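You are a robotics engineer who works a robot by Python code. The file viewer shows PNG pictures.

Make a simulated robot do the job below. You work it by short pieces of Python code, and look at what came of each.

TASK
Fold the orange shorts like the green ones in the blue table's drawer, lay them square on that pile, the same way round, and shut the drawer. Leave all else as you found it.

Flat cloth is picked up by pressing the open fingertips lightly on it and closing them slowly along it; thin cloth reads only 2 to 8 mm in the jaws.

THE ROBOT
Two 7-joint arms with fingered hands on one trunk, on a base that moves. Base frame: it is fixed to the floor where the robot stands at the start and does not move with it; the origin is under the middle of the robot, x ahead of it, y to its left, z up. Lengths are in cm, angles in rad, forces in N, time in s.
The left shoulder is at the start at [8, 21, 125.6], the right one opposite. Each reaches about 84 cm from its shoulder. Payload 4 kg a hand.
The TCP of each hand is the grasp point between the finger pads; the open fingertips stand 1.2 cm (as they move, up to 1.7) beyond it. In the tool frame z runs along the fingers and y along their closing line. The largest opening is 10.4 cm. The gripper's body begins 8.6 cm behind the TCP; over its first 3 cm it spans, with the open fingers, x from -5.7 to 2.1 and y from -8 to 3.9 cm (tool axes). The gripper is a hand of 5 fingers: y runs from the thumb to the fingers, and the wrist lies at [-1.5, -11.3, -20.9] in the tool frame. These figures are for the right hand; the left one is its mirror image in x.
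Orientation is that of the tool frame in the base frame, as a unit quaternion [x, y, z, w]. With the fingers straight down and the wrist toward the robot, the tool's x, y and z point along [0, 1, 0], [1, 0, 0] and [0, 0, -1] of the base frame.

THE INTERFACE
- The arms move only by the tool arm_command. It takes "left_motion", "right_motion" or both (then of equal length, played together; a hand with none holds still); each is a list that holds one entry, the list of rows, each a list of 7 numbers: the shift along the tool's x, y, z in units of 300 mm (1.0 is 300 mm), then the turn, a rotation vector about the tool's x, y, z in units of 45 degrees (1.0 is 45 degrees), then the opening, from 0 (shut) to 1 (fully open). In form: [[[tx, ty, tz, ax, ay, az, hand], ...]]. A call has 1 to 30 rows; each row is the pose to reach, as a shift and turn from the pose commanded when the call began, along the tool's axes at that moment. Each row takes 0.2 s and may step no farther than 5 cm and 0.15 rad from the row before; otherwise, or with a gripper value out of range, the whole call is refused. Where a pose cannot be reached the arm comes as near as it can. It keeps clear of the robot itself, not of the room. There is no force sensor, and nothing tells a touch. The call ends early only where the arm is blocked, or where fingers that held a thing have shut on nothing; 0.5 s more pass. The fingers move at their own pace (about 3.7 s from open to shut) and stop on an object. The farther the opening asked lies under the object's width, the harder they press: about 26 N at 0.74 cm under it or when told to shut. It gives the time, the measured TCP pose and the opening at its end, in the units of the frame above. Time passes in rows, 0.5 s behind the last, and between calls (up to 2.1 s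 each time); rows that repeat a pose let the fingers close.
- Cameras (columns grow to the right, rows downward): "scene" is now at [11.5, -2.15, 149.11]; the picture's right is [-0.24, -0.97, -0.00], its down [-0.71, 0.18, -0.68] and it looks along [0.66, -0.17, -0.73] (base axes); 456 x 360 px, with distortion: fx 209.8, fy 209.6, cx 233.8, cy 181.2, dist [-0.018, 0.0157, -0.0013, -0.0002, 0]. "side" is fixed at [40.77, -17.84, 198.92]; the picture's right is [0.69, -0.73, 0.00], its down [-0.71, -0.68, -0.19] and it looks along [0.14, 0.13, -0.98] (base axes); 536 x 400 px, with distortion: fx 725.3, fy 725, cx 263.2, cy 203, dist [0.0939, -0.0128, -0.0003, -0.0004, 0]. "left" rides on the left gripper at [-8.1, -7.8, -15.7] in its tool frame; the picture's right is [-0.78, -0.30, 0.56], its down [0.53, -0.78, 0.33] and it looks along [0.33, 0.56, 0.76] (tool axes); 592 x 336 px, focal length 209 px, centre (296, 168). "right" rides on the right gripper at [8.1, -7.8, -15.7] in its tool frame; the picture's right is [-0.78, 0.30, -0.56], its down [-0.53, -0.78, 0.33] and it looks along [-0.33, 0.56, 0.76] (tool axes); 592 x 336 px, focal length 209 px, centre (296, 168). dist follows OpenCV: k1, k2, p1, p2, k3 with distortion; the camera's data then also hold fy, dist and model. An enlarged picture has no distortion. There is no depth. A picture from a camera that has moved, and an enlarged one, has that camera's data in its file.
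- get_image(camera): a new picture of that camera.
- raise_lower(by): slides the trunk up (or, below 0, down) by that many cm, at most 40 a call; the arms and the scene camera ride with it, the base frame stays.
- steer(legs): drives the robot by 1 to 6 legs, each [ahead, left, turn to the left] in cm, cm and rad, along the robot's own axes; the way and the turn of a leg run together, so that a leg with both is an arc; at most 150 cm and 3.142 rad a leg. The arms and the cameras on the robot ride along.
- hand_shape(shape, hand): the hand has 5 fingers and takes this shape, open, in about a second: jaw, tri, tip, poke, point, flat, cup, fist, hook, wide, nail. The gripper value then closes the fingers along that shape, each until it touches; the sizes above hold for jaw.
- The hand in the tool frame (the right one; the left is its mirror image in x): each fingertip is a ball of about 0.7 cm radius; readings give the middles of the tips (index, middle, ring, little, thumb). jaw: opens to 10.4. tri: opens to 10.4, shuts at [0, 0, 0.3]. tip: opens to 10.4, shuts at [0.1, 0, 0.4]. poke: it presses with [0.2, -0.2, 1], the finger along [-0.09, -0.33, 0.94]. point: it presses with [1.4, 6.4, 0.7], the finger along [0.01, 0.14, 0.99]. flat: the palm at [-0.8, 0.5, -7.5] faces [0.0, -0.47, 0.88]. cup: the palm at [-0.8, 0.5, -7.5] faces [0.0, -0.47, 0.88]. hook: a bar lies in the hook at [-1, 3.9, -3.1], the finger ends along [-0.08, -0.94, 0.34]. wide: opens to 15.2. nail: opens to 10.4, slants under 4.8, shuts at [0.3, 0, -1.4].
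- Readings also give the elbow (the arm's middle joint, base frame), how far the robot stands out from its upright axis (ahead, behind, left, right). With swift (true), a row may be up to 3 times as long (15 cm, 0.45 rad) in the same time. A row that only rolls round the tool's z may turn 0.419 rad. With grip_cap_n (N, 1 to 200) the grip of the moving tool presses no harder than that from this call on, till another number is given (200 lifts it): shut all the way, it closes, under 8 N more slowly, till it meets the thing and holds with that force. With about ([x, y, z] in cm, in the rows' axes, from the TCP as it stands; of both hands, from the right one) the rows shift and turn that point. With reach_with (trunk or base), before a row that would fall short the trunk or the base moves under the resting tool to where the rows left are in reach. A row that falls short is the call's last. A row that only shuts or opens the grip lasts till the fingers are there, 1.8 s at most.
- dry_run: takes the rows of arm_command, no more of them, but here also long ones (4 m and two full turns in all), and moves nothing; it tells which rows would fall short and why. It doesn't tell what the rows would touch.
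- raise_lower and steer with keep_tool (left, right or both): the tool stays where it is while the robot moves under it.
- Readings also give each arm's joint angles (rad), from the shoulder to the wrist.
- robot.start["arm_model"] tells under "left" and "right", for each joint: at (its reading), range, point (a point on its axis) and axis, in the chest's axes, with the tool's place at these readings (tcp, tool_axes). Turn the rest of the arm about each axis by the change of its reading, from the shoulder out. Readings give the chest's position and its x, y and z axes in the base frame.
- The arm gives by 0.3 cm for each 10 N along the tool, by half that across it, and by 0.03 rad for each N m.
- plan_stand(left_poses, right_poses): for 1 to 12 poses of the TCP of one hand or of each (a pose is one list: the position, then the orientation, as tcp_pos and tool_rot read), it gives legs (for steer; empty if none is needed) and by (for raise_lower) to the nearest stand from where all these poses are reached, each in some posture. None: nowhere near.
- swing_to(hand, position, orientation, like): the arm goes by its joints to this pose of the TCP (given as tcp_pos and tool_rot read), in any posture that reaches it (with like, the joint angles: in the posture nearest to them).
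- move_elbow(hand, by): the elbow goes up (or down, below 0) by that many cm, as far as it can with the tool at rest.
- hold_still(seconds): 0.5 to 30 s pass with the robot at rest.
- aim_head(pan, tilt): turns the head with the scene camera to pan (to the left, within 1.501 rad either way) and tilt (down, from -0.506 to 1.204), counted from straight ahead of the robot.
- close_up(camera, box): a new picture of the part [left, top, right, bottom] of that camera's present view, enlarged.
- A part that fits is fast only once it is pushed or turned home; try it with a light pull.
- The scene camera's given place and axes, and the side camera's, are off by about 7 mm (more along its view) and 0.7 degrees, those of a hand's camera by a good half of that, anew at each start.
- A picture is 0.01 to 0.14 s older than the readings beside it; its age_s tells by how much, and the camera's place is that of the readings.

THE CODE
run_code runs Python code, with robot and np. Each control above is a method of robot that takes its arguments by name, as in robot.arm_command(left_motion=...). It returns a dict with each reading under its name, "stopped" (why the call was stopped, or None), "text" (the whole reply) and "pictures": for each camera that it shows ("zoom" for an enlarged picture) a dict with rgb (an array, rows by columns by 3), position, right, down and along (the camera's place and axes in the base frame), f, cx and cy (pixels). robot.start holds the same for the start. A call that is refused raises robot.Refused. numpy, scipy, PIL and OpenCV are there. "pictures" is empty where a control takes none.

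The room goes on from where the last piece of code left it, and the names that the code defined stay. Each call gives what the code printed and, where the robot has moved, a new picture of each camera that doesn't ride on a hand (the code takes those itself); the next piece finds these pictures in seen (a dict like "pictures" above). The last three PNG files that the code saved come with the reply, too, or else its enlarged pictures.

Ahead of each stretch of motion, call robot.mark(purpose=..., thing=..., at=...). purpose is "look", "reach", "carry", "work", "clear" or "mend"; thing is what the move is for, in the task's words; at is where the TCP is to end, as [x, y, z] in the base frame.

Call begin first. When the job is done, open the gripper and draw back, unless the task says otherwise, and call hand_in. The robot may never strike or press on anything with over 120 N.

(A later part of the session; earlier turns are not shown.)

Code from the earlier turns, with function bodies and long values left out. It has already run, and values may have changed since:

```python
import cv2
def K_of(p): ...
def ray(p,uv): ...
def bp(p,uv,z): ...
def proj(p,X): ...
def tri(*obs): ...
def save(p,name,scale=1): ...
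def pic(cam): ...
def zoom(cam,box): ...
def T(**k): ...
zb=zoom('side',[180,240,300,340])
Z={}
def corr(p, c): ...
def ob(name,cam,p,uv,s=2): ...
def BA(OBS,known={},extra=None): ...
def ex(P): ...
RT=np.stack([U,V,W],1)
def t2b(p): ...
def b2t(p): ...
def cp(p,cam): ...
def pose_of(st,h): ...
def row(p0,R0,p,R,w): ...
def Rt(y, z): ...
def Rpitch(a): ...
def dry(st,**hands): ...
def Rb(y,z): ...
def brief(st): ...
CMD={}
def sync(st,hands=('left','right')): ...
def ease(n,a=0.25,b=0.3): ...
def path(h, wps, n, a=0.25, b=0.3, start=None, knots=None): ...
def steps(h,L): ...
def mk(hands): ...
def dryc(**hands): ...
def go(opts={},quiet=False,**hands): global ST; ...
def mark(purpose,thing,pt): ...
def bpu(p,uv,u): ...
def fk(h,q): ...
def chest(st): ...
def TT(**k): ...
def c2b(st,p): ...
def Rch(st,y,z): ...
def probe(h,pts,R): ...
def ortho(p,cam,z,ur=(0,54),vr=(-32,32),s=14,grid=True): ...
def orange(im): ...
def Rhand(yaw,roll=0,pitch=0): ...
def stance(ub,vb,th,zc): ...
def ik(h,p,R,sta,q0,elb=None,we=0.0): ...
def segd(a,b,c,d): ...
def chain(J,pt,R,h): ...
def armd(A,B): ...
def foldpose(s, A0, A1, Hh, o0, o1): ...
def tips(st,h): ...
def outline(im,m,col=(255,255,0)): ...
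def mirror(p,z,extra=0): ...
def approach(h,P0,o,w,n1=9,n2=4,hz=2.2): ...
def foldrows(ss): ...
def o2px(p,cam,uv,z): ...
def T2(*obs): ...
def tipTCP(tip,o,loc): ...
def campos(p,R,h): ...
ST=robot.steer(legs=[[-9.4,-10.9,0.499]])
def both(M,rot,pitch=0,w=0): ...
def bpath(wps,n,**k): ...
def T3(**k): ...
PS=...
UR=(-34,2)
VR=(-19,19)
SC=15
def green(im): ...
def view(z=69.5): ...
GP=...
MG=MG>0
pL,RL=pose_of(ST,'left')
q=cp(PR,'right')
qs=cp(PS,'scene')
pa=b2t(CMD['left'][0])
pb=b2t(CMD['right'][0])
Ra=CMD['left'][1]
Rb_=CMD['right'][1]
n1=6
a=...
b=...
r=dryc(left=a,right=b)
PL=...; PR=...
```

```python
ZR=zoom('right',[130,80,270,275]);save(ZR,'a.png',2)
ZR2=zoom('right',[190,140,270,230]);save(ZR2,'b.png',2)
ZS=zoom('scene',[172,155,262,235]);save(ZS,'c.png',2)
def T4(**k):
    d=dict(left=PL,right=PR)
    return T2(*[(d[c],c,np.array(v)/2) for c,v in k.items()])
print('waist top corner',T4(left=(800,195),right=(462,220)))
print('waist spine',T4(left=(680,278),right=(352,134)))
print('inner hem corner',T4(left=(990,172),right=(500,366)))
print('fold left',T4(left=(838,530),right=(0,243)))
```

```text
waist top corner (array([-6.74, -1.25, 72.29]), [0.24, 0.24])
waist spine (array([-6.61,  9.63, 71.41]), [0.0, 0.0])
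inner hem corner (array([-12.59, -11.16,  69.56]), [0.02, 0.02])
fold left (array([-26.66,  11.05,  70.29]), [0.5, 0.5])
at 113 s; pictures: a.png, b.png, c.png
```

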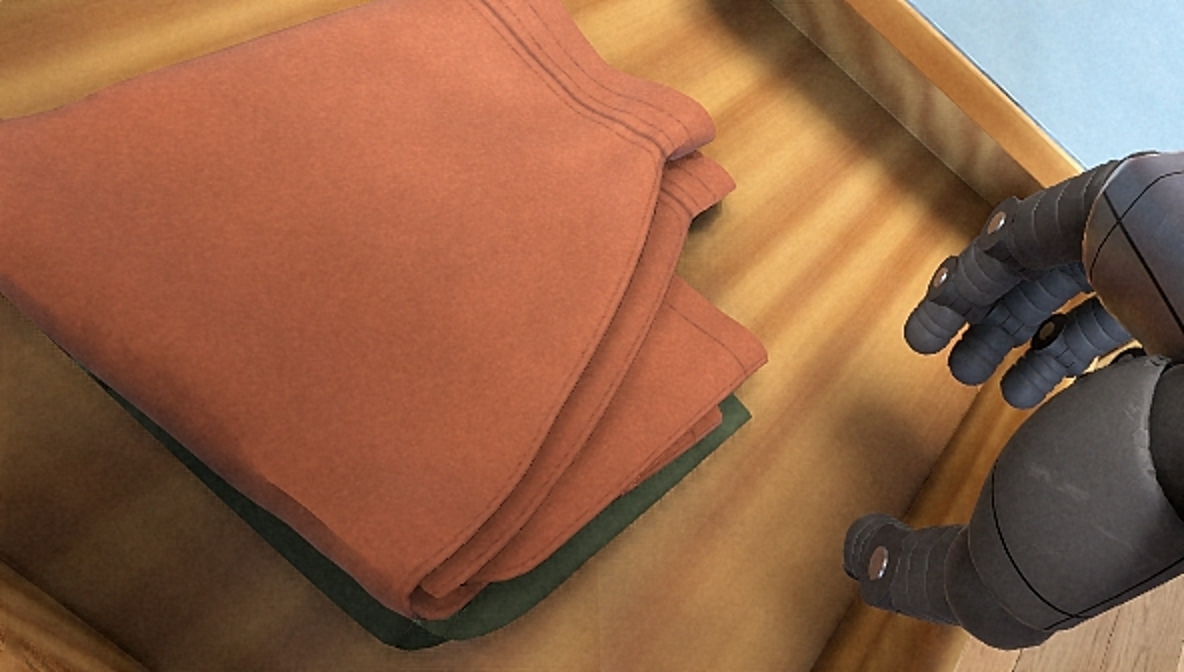

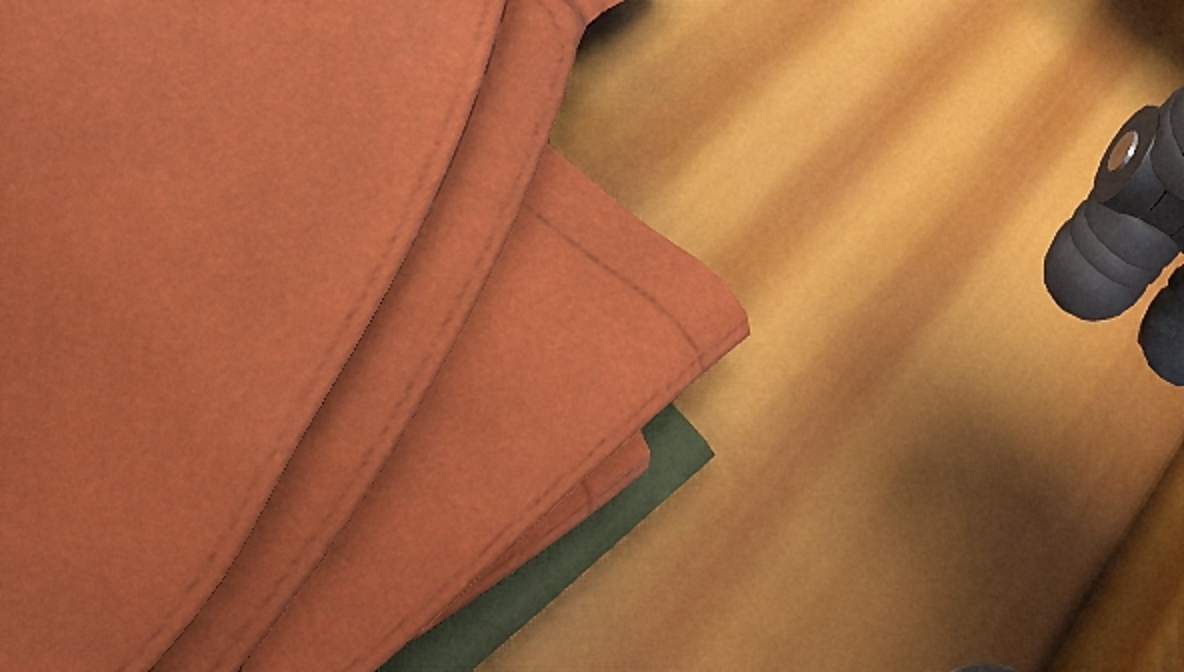

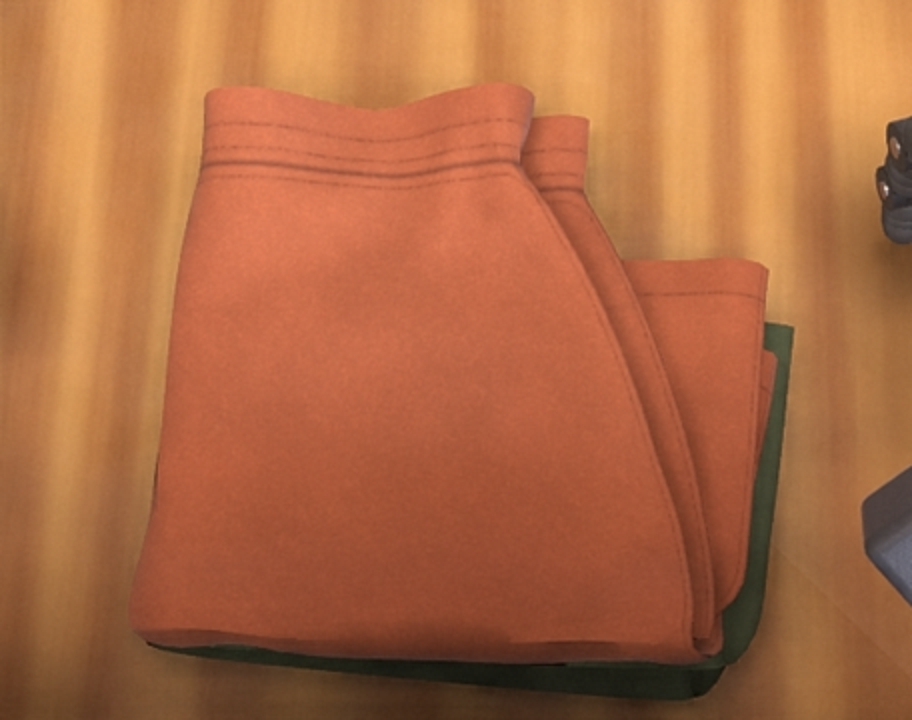

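```python
PL=pic('left');PSc=zoom('scene',[110,225,330,285])
q=cp(PSc,'scene');save(PSc,'a.png',2)
oP=(-22,0,40)
Tt=np.array([[-0.6,0.7,0.4],[1.1,0.7,0.4],[2.7,0.8,0],[4.2,1,-1.2],[0,-0.8,0.3],[1,3.4,-4],[4.5,3.2,-5],[-8.1,-7.8,-15.7],[1.5,-11.3,-20.9]])
for o in (oP,(0,0,45)): print((RT.T@Rhand(*o).apply(Tt).T).T)
a=path('left',[(t2b([-29,15.5,81.3]),Rhand(-16,-4,22),2.2),(t2b([-38.2,13,80]),Rhand(-22,0,36),0.5),(t2b([-39.6,12,76]),Rhand(*oP),0.0),(t2b([-39,11.5,72.5]),Rhand(*oP),0.0)],14,b=0.3)
a=[(p,R,max(0,4.6-0.55*(i+1))) for i,(p,R,w) in enumerate(a)]
a2=path('left',[(t2b([-22,11.5,72.5]),Rhand(-8,0,44),0),(t2b([-3,11.5,72.5]),Rhand(0,0,45),0)],15,start=a[-1])
r=dryc(left=a+a2)
sta=chest(ST);qL=np.array(ST['left_joint angles'])
for p,R,w in (a+a2)[::3]:
    qL,e,J,m=ik('left',p,R,sta,qL);print(b2t(p),qL,round(e,2),J[3],J[5],campos(b2t(p),R,'left'))
```

```text
[[  0.51  -0.85   0.14]
 [  1.15   0.72   0.14]
 [  1.58   2.27   0.51]
 [  1.57   3.9    1.56]
 [ -0.39   0.16  -0.74]
 [  0.41   0.91   5.25]
 [  0.98   4.46   5.89]
 [-17.93  -1.49   7.01]
 [-19.92   9.67   8.75]]
[[  0.78  -0.6    0.21]
 [  0.78   1.1    0.21]
 [  0.57   2.7    0.57]
 [ -0.14   4.2    1.56]
 [ -0.35   0.    -0.78]
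 [ -0.42   1.     5.23]
 [ -1.27   4.5    5.8 ]
 [-16.62  -8.1    5.59]
 [-22.77   1.5    6.79]]
left max step [2.87 0.07]
left hand would fall short: row 5, 6, 7, 8, 9, 10, 11, 12, 13, 14, 15, 16, 17, 18, 19, 20, 21, 22, 23 (row 5: the arm would meet the robot's body; short by 2.4 cm and 0.07 rad; another posture of the arm reaches the last pose; with reach_with the robot looks for a place from which the rows are in reach)
[-21.6   16.91  81.5 ] [ 0.14 -0.84  0.32  2.41  0.79 -0.92 -0.6 ] 0.0 [-64.37  12.66  96.82] [-36.13  22.64  99.52] [-32.89  12.07  96.4 ]
[-27.01  15.93  81.38] [ 0.35 -1.15  0.38  2.35  1.43 -0.87 -1.39] 0.0 [-67.31   6.36 104.85] [-43.4   22.93  97.22] [-40.82  12.11  94.33]
[-33.95  14.35  80.94] [ 0.79 -1.15  0.58  2.15  1.73 -1.48 -1.96] 0.0 [-60.1   -4.06 104.82] [-52.22  22.77  93.76] [-50.06  11.76  91.27]
[-38.98  12.57  78.83] [ 0.75 -1.14  0.65  1.86  1.88 -1.69 -2.25] 0.0 [-60.7   -3.29 104.43] [-58.59  22.11  88.48] [-56.62  10.96  86.51]
[-39.21  11.56  73.1 ] [ 0.72 -1.02  0.58  1.62  1.84 -1.69 -2.4 ] 0.0 [-60.32  -1.63 101.31] [-59.17  21.25  81.83] [-57.14  10.07  80.11]
[-36.28  11.5   72.5 ] [ 0.77 -0.99  0.51  1.64  1.82 -1.62 -2.38] 0.0 [-59.15  -2.24 100.61] [-56.7   20.42  80.99] [-54.21   9.33  79.32]
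[-27.85  11.5   72.5 ] [ 0.92 -0.95  0.28  1.71  1.78 -1.42 -2.33] 0.0 [-56.05  -4.05  99.64] [-49.48  17.94  80.21] [-45.62   7.22  78.75]
[-19.25  11.5   72.5 ] [ 1.07 -0.9  -0.    1.73  1.71 -1.18 -2.31] 0.0 [-52.97  -4.95  98.3 ] [-41.62  15.69  79.61] [-36.63   5.43  78.33]
[-10.64  11.5   72.5 ] [ 1.2  -0.8  -0.3   1.68  1.63 -0.94 -2.28] 0.0 [-49.86  -4.52  96.06] [-33.29  14.27  79.43] [-27.65   4.34  78.2 ]
[-3.73 11.5  72.5 ] [ 1.36 -0.72 -0.57  1.59  1.59 -0.76 -2.28] 0.0 [-46.58  -3.7   94.09] [-26.53  13.12  79.28] [-20.38   3.49  78.1 ]
at 113 s; pictures: scene, side, a.png
```

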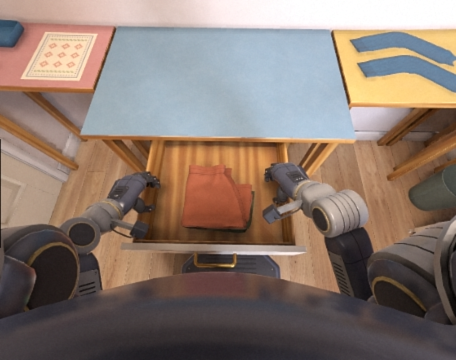

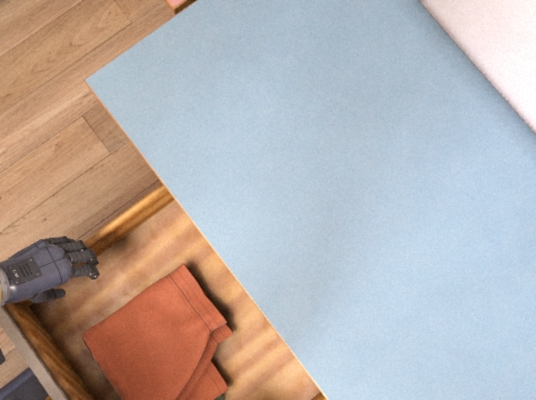

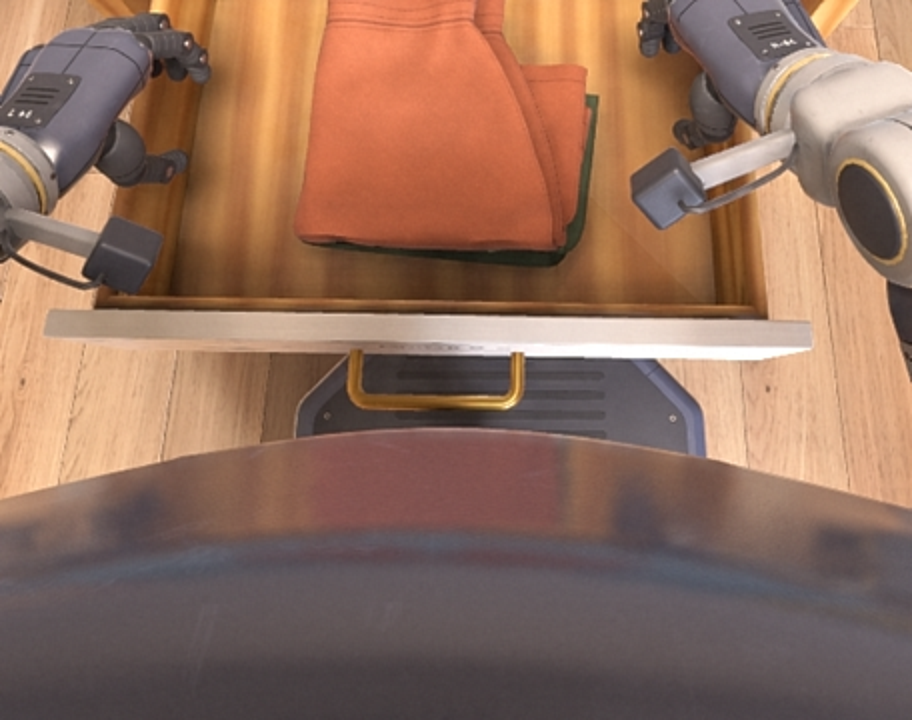

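```python
mark('reach',"the blue table's drawer front",[-37.5,0.5,73.2])
ST=robot.steer(legs=[[-15,6.5,0]]);brief(ST);sync(ST);print(b2t(ST['chest position']))
PR=pic('right');save(PR,'a.png',2)
oP=(0,0,47)
a=path('right',[(t2b([-38.5,-5.5,81]),Rhand(9,3,22),0),(t2b([-39.6,-1.5,76.5]),Rhand(3,1,40),0),(t2b([-39,0.5,73.2]),Rhand(*oP),0)],11,b=0.3)
a=[(p,R,max(0,4.6-0.6*(i+1))) for i,(p,R,w) in enumerate(a)]
a2=path('right',[(t2b([-3,0.5,73.2]),Rhand(*oP),0)],19,start=a[-1],a=0.3,b=0.35)
r=dryc(right=a+a2)
zs,zc_=view()
```

```text
t 115.0 stopped None
left tcp(t) [-36.04  23.57  81.39] y [ 0.98 -0.08  0.17] z [ 0.16 -0.16 -0.97] w 4.49 elbow(t) [-78.35  19.26  95.7 ] q [0.141, -0.791, 0.314, 2.402, 0.745, -0.969, -0.552]
right tcp(t) [-34.1   -9.43  82.96] y [0.97 0.25 0.07] z [ 0.05  0.12 -0.99] w 4.52 elbow(t) [-71.65 -25.24  90.7 ] q [-0.391, -0.536, 0.101, 2.447, 0.093, -1.187, 0.108]
base(t) [-63.67   2.31] -0.002 chest z 115.5
[-64.03   2.13 115.5 ]
right max step [2.35 0.09]
every row is in reach
at 115 s; pictures: scene, side, a.png
```

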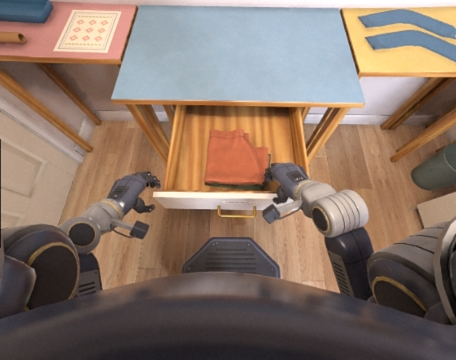

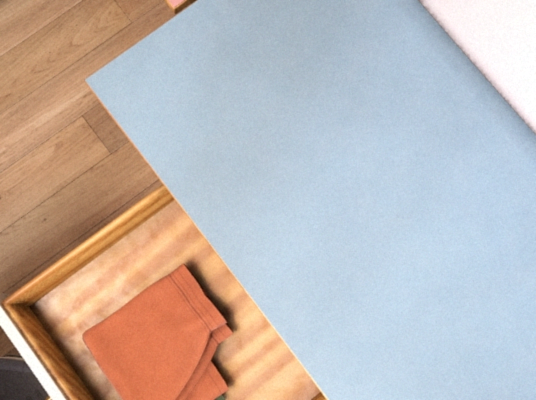

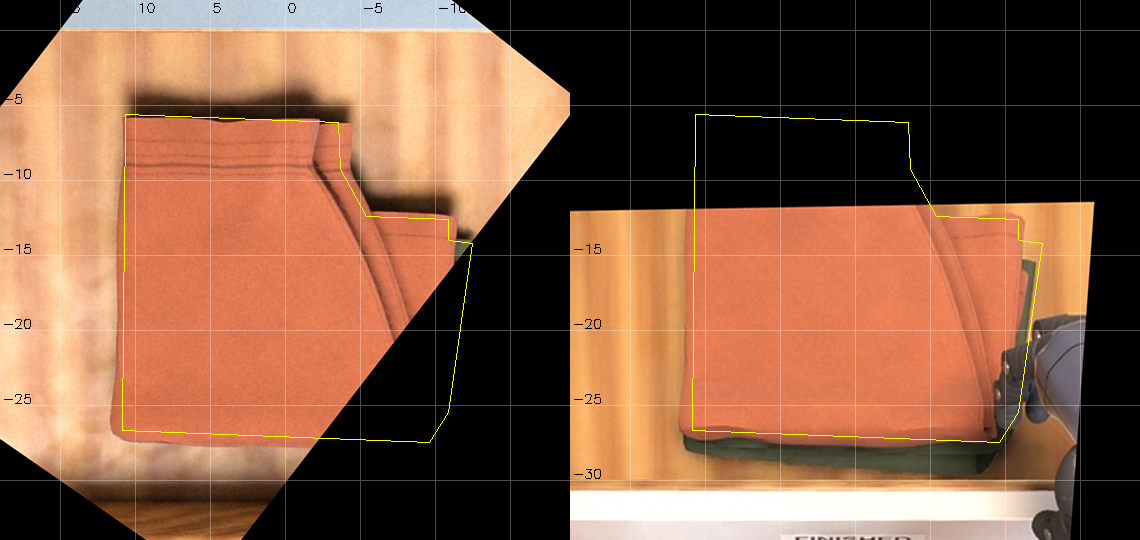

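```python
go(opts=dict(grip_cap_n=10),right=a,quiet=True)
print(tips(ST,'right'),ST['right_width'])
PR=pic('right');save(PR,'a.png',2)
lead=tips(ST,'right')[:,0].max()+0.7-b2t(ST['right_tcp_pos'])[0];print('lead',lead)
if not ST['stopped'] and 'out of reach' not in ST['text'] and abs(b2t(ST['right_tcp_pos'])[0]+39)<0.4:
    E=np.array([-lead+0.1,0.5,73.2])
    a2=path('right',[(t2b([-37,0.5,73.2]),Rhand(*oP),0),(t2b(E),Rhand(*oP),0)],27,a=0.35,b=0.45)
    print(steps('right',a2))
    mark('work',"the blue table's drawer",E)
    go(right=a2)
    print(tips(ST,'right'))
    PR=pic('right');save(PR,'b.png',2);save(zoom('side',[150,170,330,400]),'c.png',2)
```

```text
right err(t) [ 0.11 -0.01 -0.01] 0.003
[[-38.28   1.05  73.23]
 [-38.49  -0.57  73.25]
 [-38.65  -2.32  73.42]
 [-39.3   -3.77  74.43]
 [-39.04   0.44  72.76]] 0.0
lead 1.306141065556936
(np.float64(1.8360402870150927), 1.6653345369377346e-16)
right err(t) [-0.06  0.02  0.02] 0.006
t 123.7 stopped None
left tcp(t) [-35.95  23.58  81.35] y [ 0.98 -0.08  0.17] z [ 0.16 -0.16 -0.97] w 4.49 elbow(t) [-78.35  19.26  95.79] q [0.141, -0.791, 0.314, 2.4, 0.745, -0.967, -0.552]
right tcp(t) [-1.27  0.52 73.22] y [0.68 0.   0.73] z [ 0.73  0.   -0.68] w 0.0 elbow(t) [-45.98 -20.44  87.2 ] q [0.01, 0.382, -0.855, 0.963, -1.504, -0.726, 1.967]
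base(t) [-63.67   2.31] -0.002 chest z 115.53
[[-0.66  1.09 73.26]
 [-1.11 -0.53 72.97]
 [-1.02 -2.29 73.45]
 [-1.67 -3.74 74.46]
 [-1.46  0.53 72.52]]
at 124 s; pictures: scene, side, a.png, b.png, c.png
```

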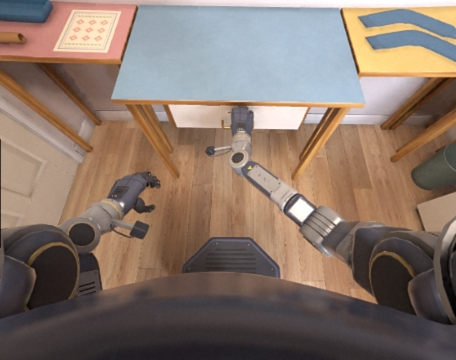

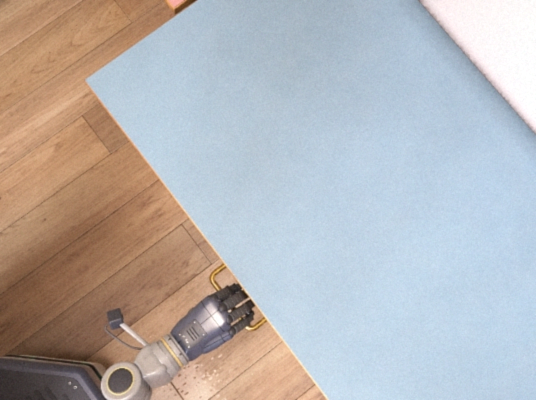

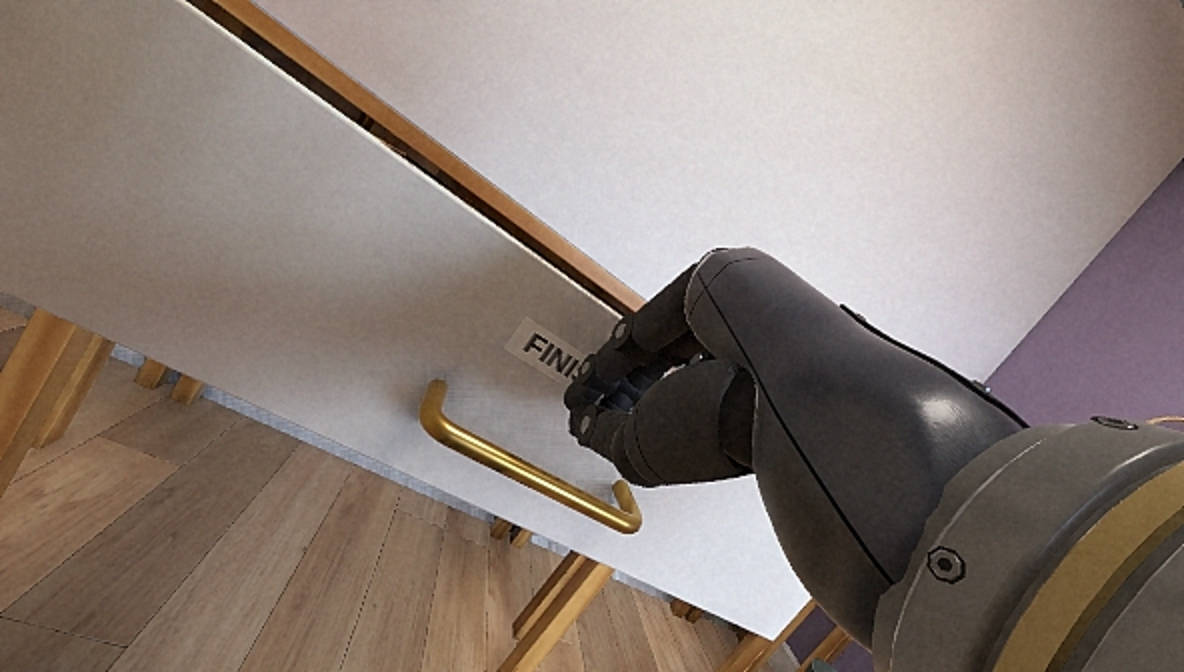

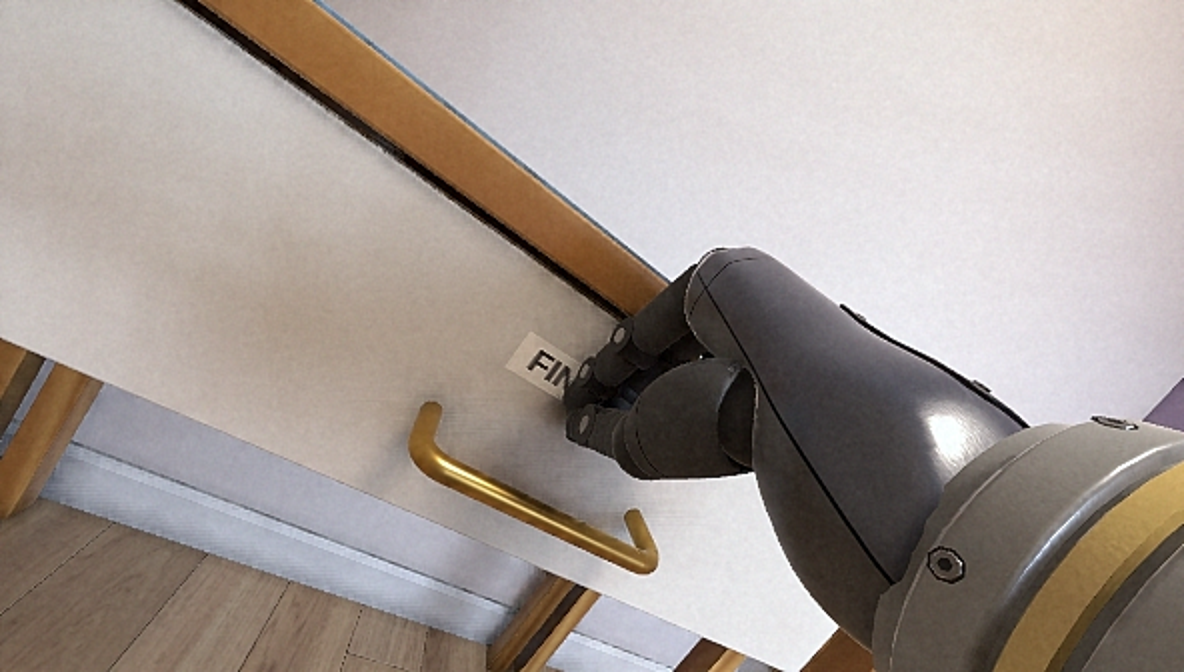

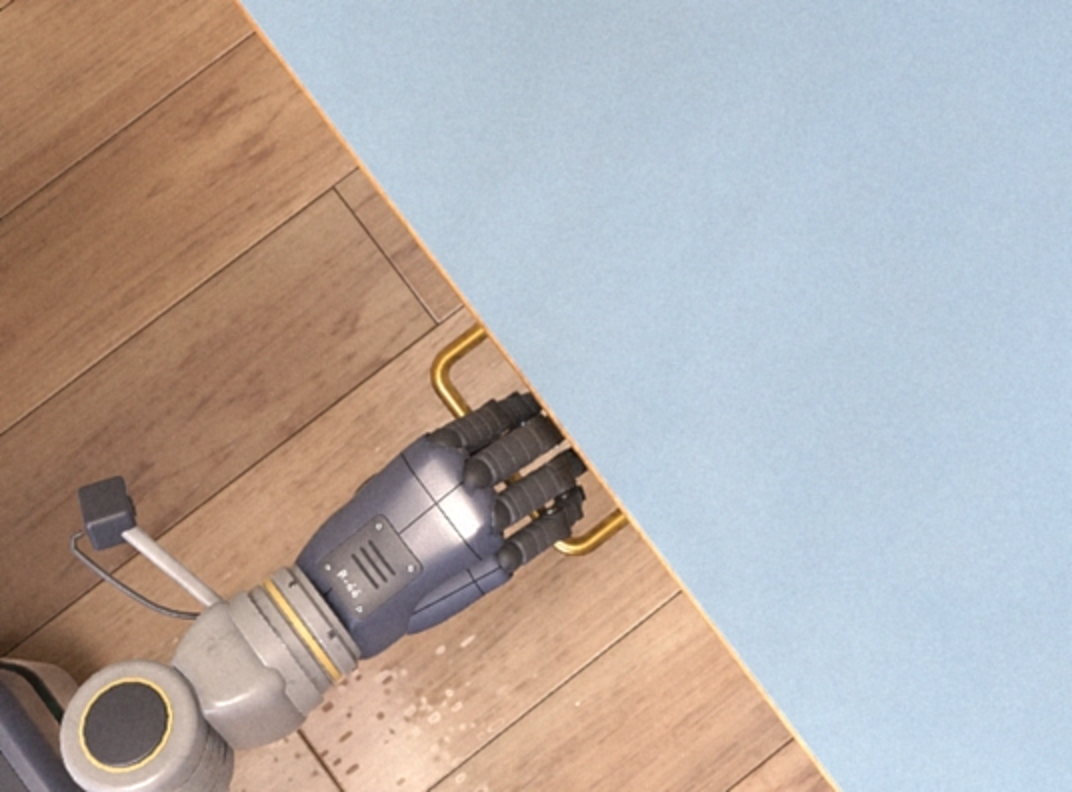

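```python
zb2=zoom('side',[180,240,300,340])
A_=ortho(zb,'side',69.1,(-8,2),(-9,9),40);B_=ortho(zb2,'side',69.1,(-8,2),(-9,9),40)
save(np.vstack([A_,B_]),'a.png')
q=cp(PR,'right')
for uv in [(431,408),(634,517)]: print(bpu(q,np.array(uv)/2,0), b2t(bp(q,np.array(uv)/2,69.1)))
```

```text
[ 0.    6.28 69.18] [ 0.17  6.25 69.1 ]
[ 0.   -5.8  69.03] [-0.13 -5.69 69.1 ]
at 124 s; pictures: a.png
```

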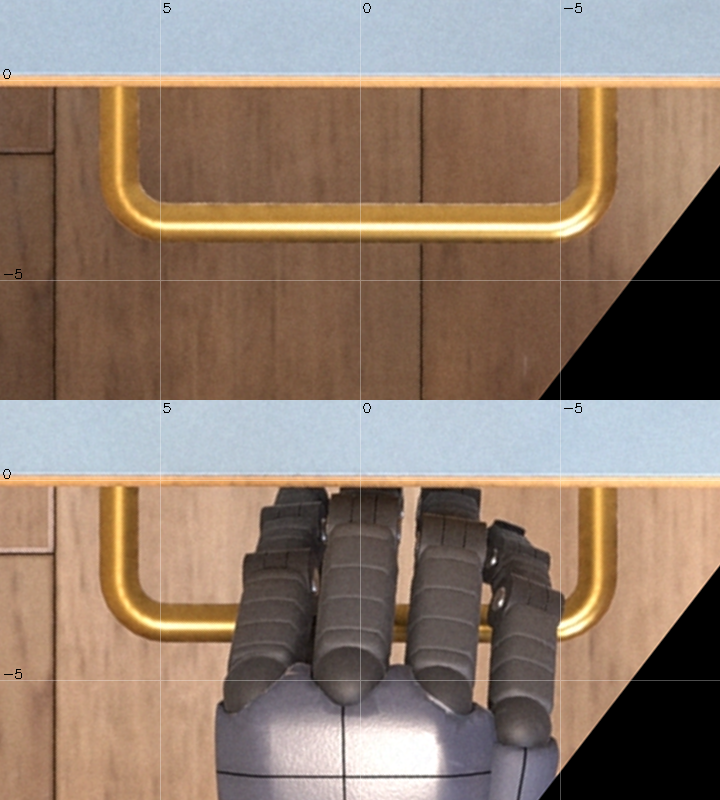

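```python
b=path('right',[(t2b([-7,0,76]),Rhand(0,0,44),0),(t2b([-24,-12,84]),Rhand(8,2,15),0)],20,a=0.4,b=0.35)
b=[(p,R,float(np.clip(0.62*(i-2),0,10.4))) for i,(p,R,w) in enumerate(b)]
b[-1]=(b[-1][0],b[-1][1],10.4)
sync(ST,['left'])
a=[(CMD['left'][0],CMD['left'][1],min(10.4,4.5+0.55*(i+1))) for i in range(20)]
r=dryc(left=a,right=b)
if 'fall short' not in r['text']:
    mark('clear',"the blue table's drawer",[-24,-12,84])
    go(left=a,right=b)
    zb3=zoom('side',[180,240,300,340])
    save(np.vstack([A_,ortho(zb3,'side',69.1,(-8,2),(-9,9),40)]),'a.png');save(pic('scene'),'b.png',2)
```

```text
left max step [0. 0.]
right max step [1.98 0.04]
every row is in reach
left err(t) [-0.01 -0.02  0.01] 0.0
right err(t) [ 0.06 -0.02 -0.06] 0.005
t 129.0 stopped None
left tcp(t) [-35.96  23.56  81.36] y [ 0.98 -0.08  0.17] z [ 0.16 -0.16 -0.97] w 10.14 elbow(t) [-78.35  19.26  95.79] q [0.141, -0.789, 0.314, 2.4, 0.745, -0.967, -0.552]
right tcp(t) [-23.94 -12.02  83.94] y [0.96 0.12 0.26] z [ 0.25  0.07 -0.96] w 9.63 elbow(t) [-66.79 -17.4   87.6 ] q [0.19, -0.311, -0.281, 2.272, 0.012, -1.066, -0.079]
base(t) [-63.67   2.31] -0.002 chest z 115.53
at 130 s; pictures: scene, side, a.png, b.png
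```

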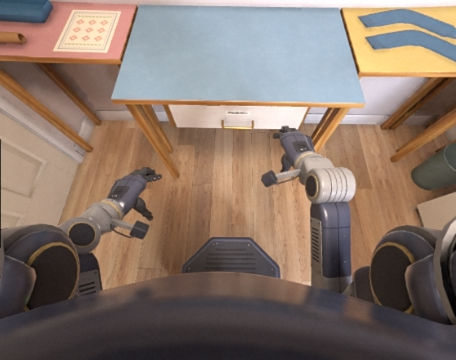

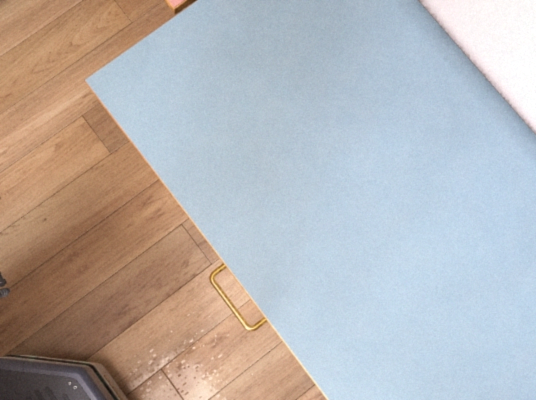

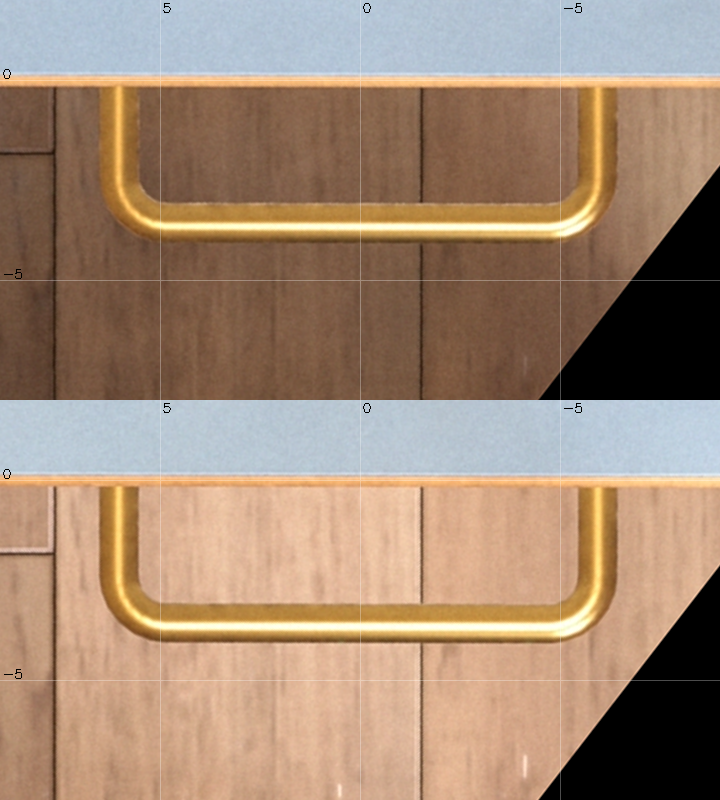

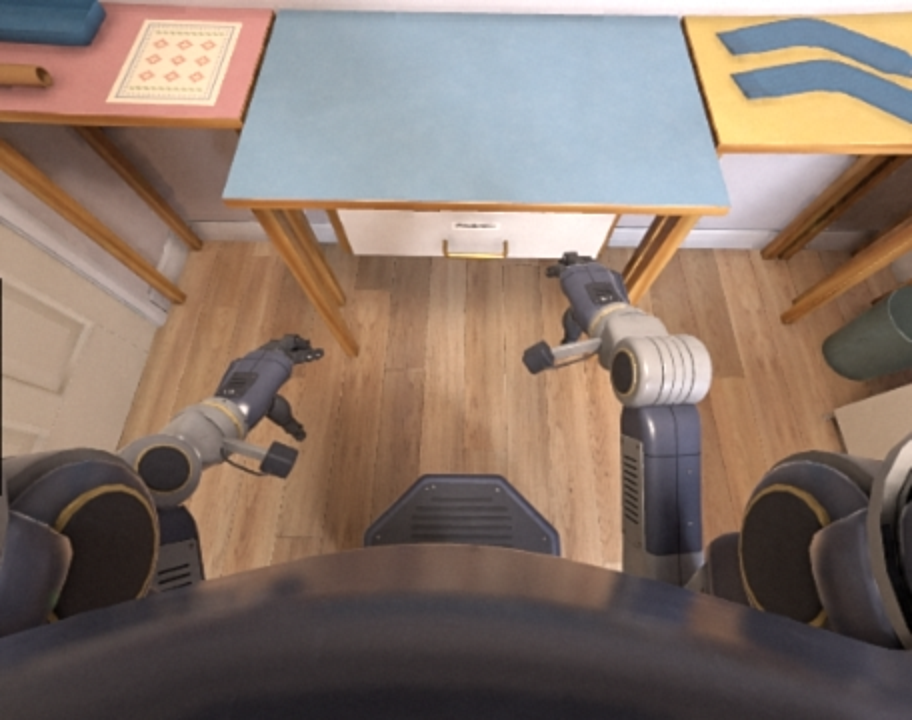

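Request:
hand_in()

```text
Handed in.
```

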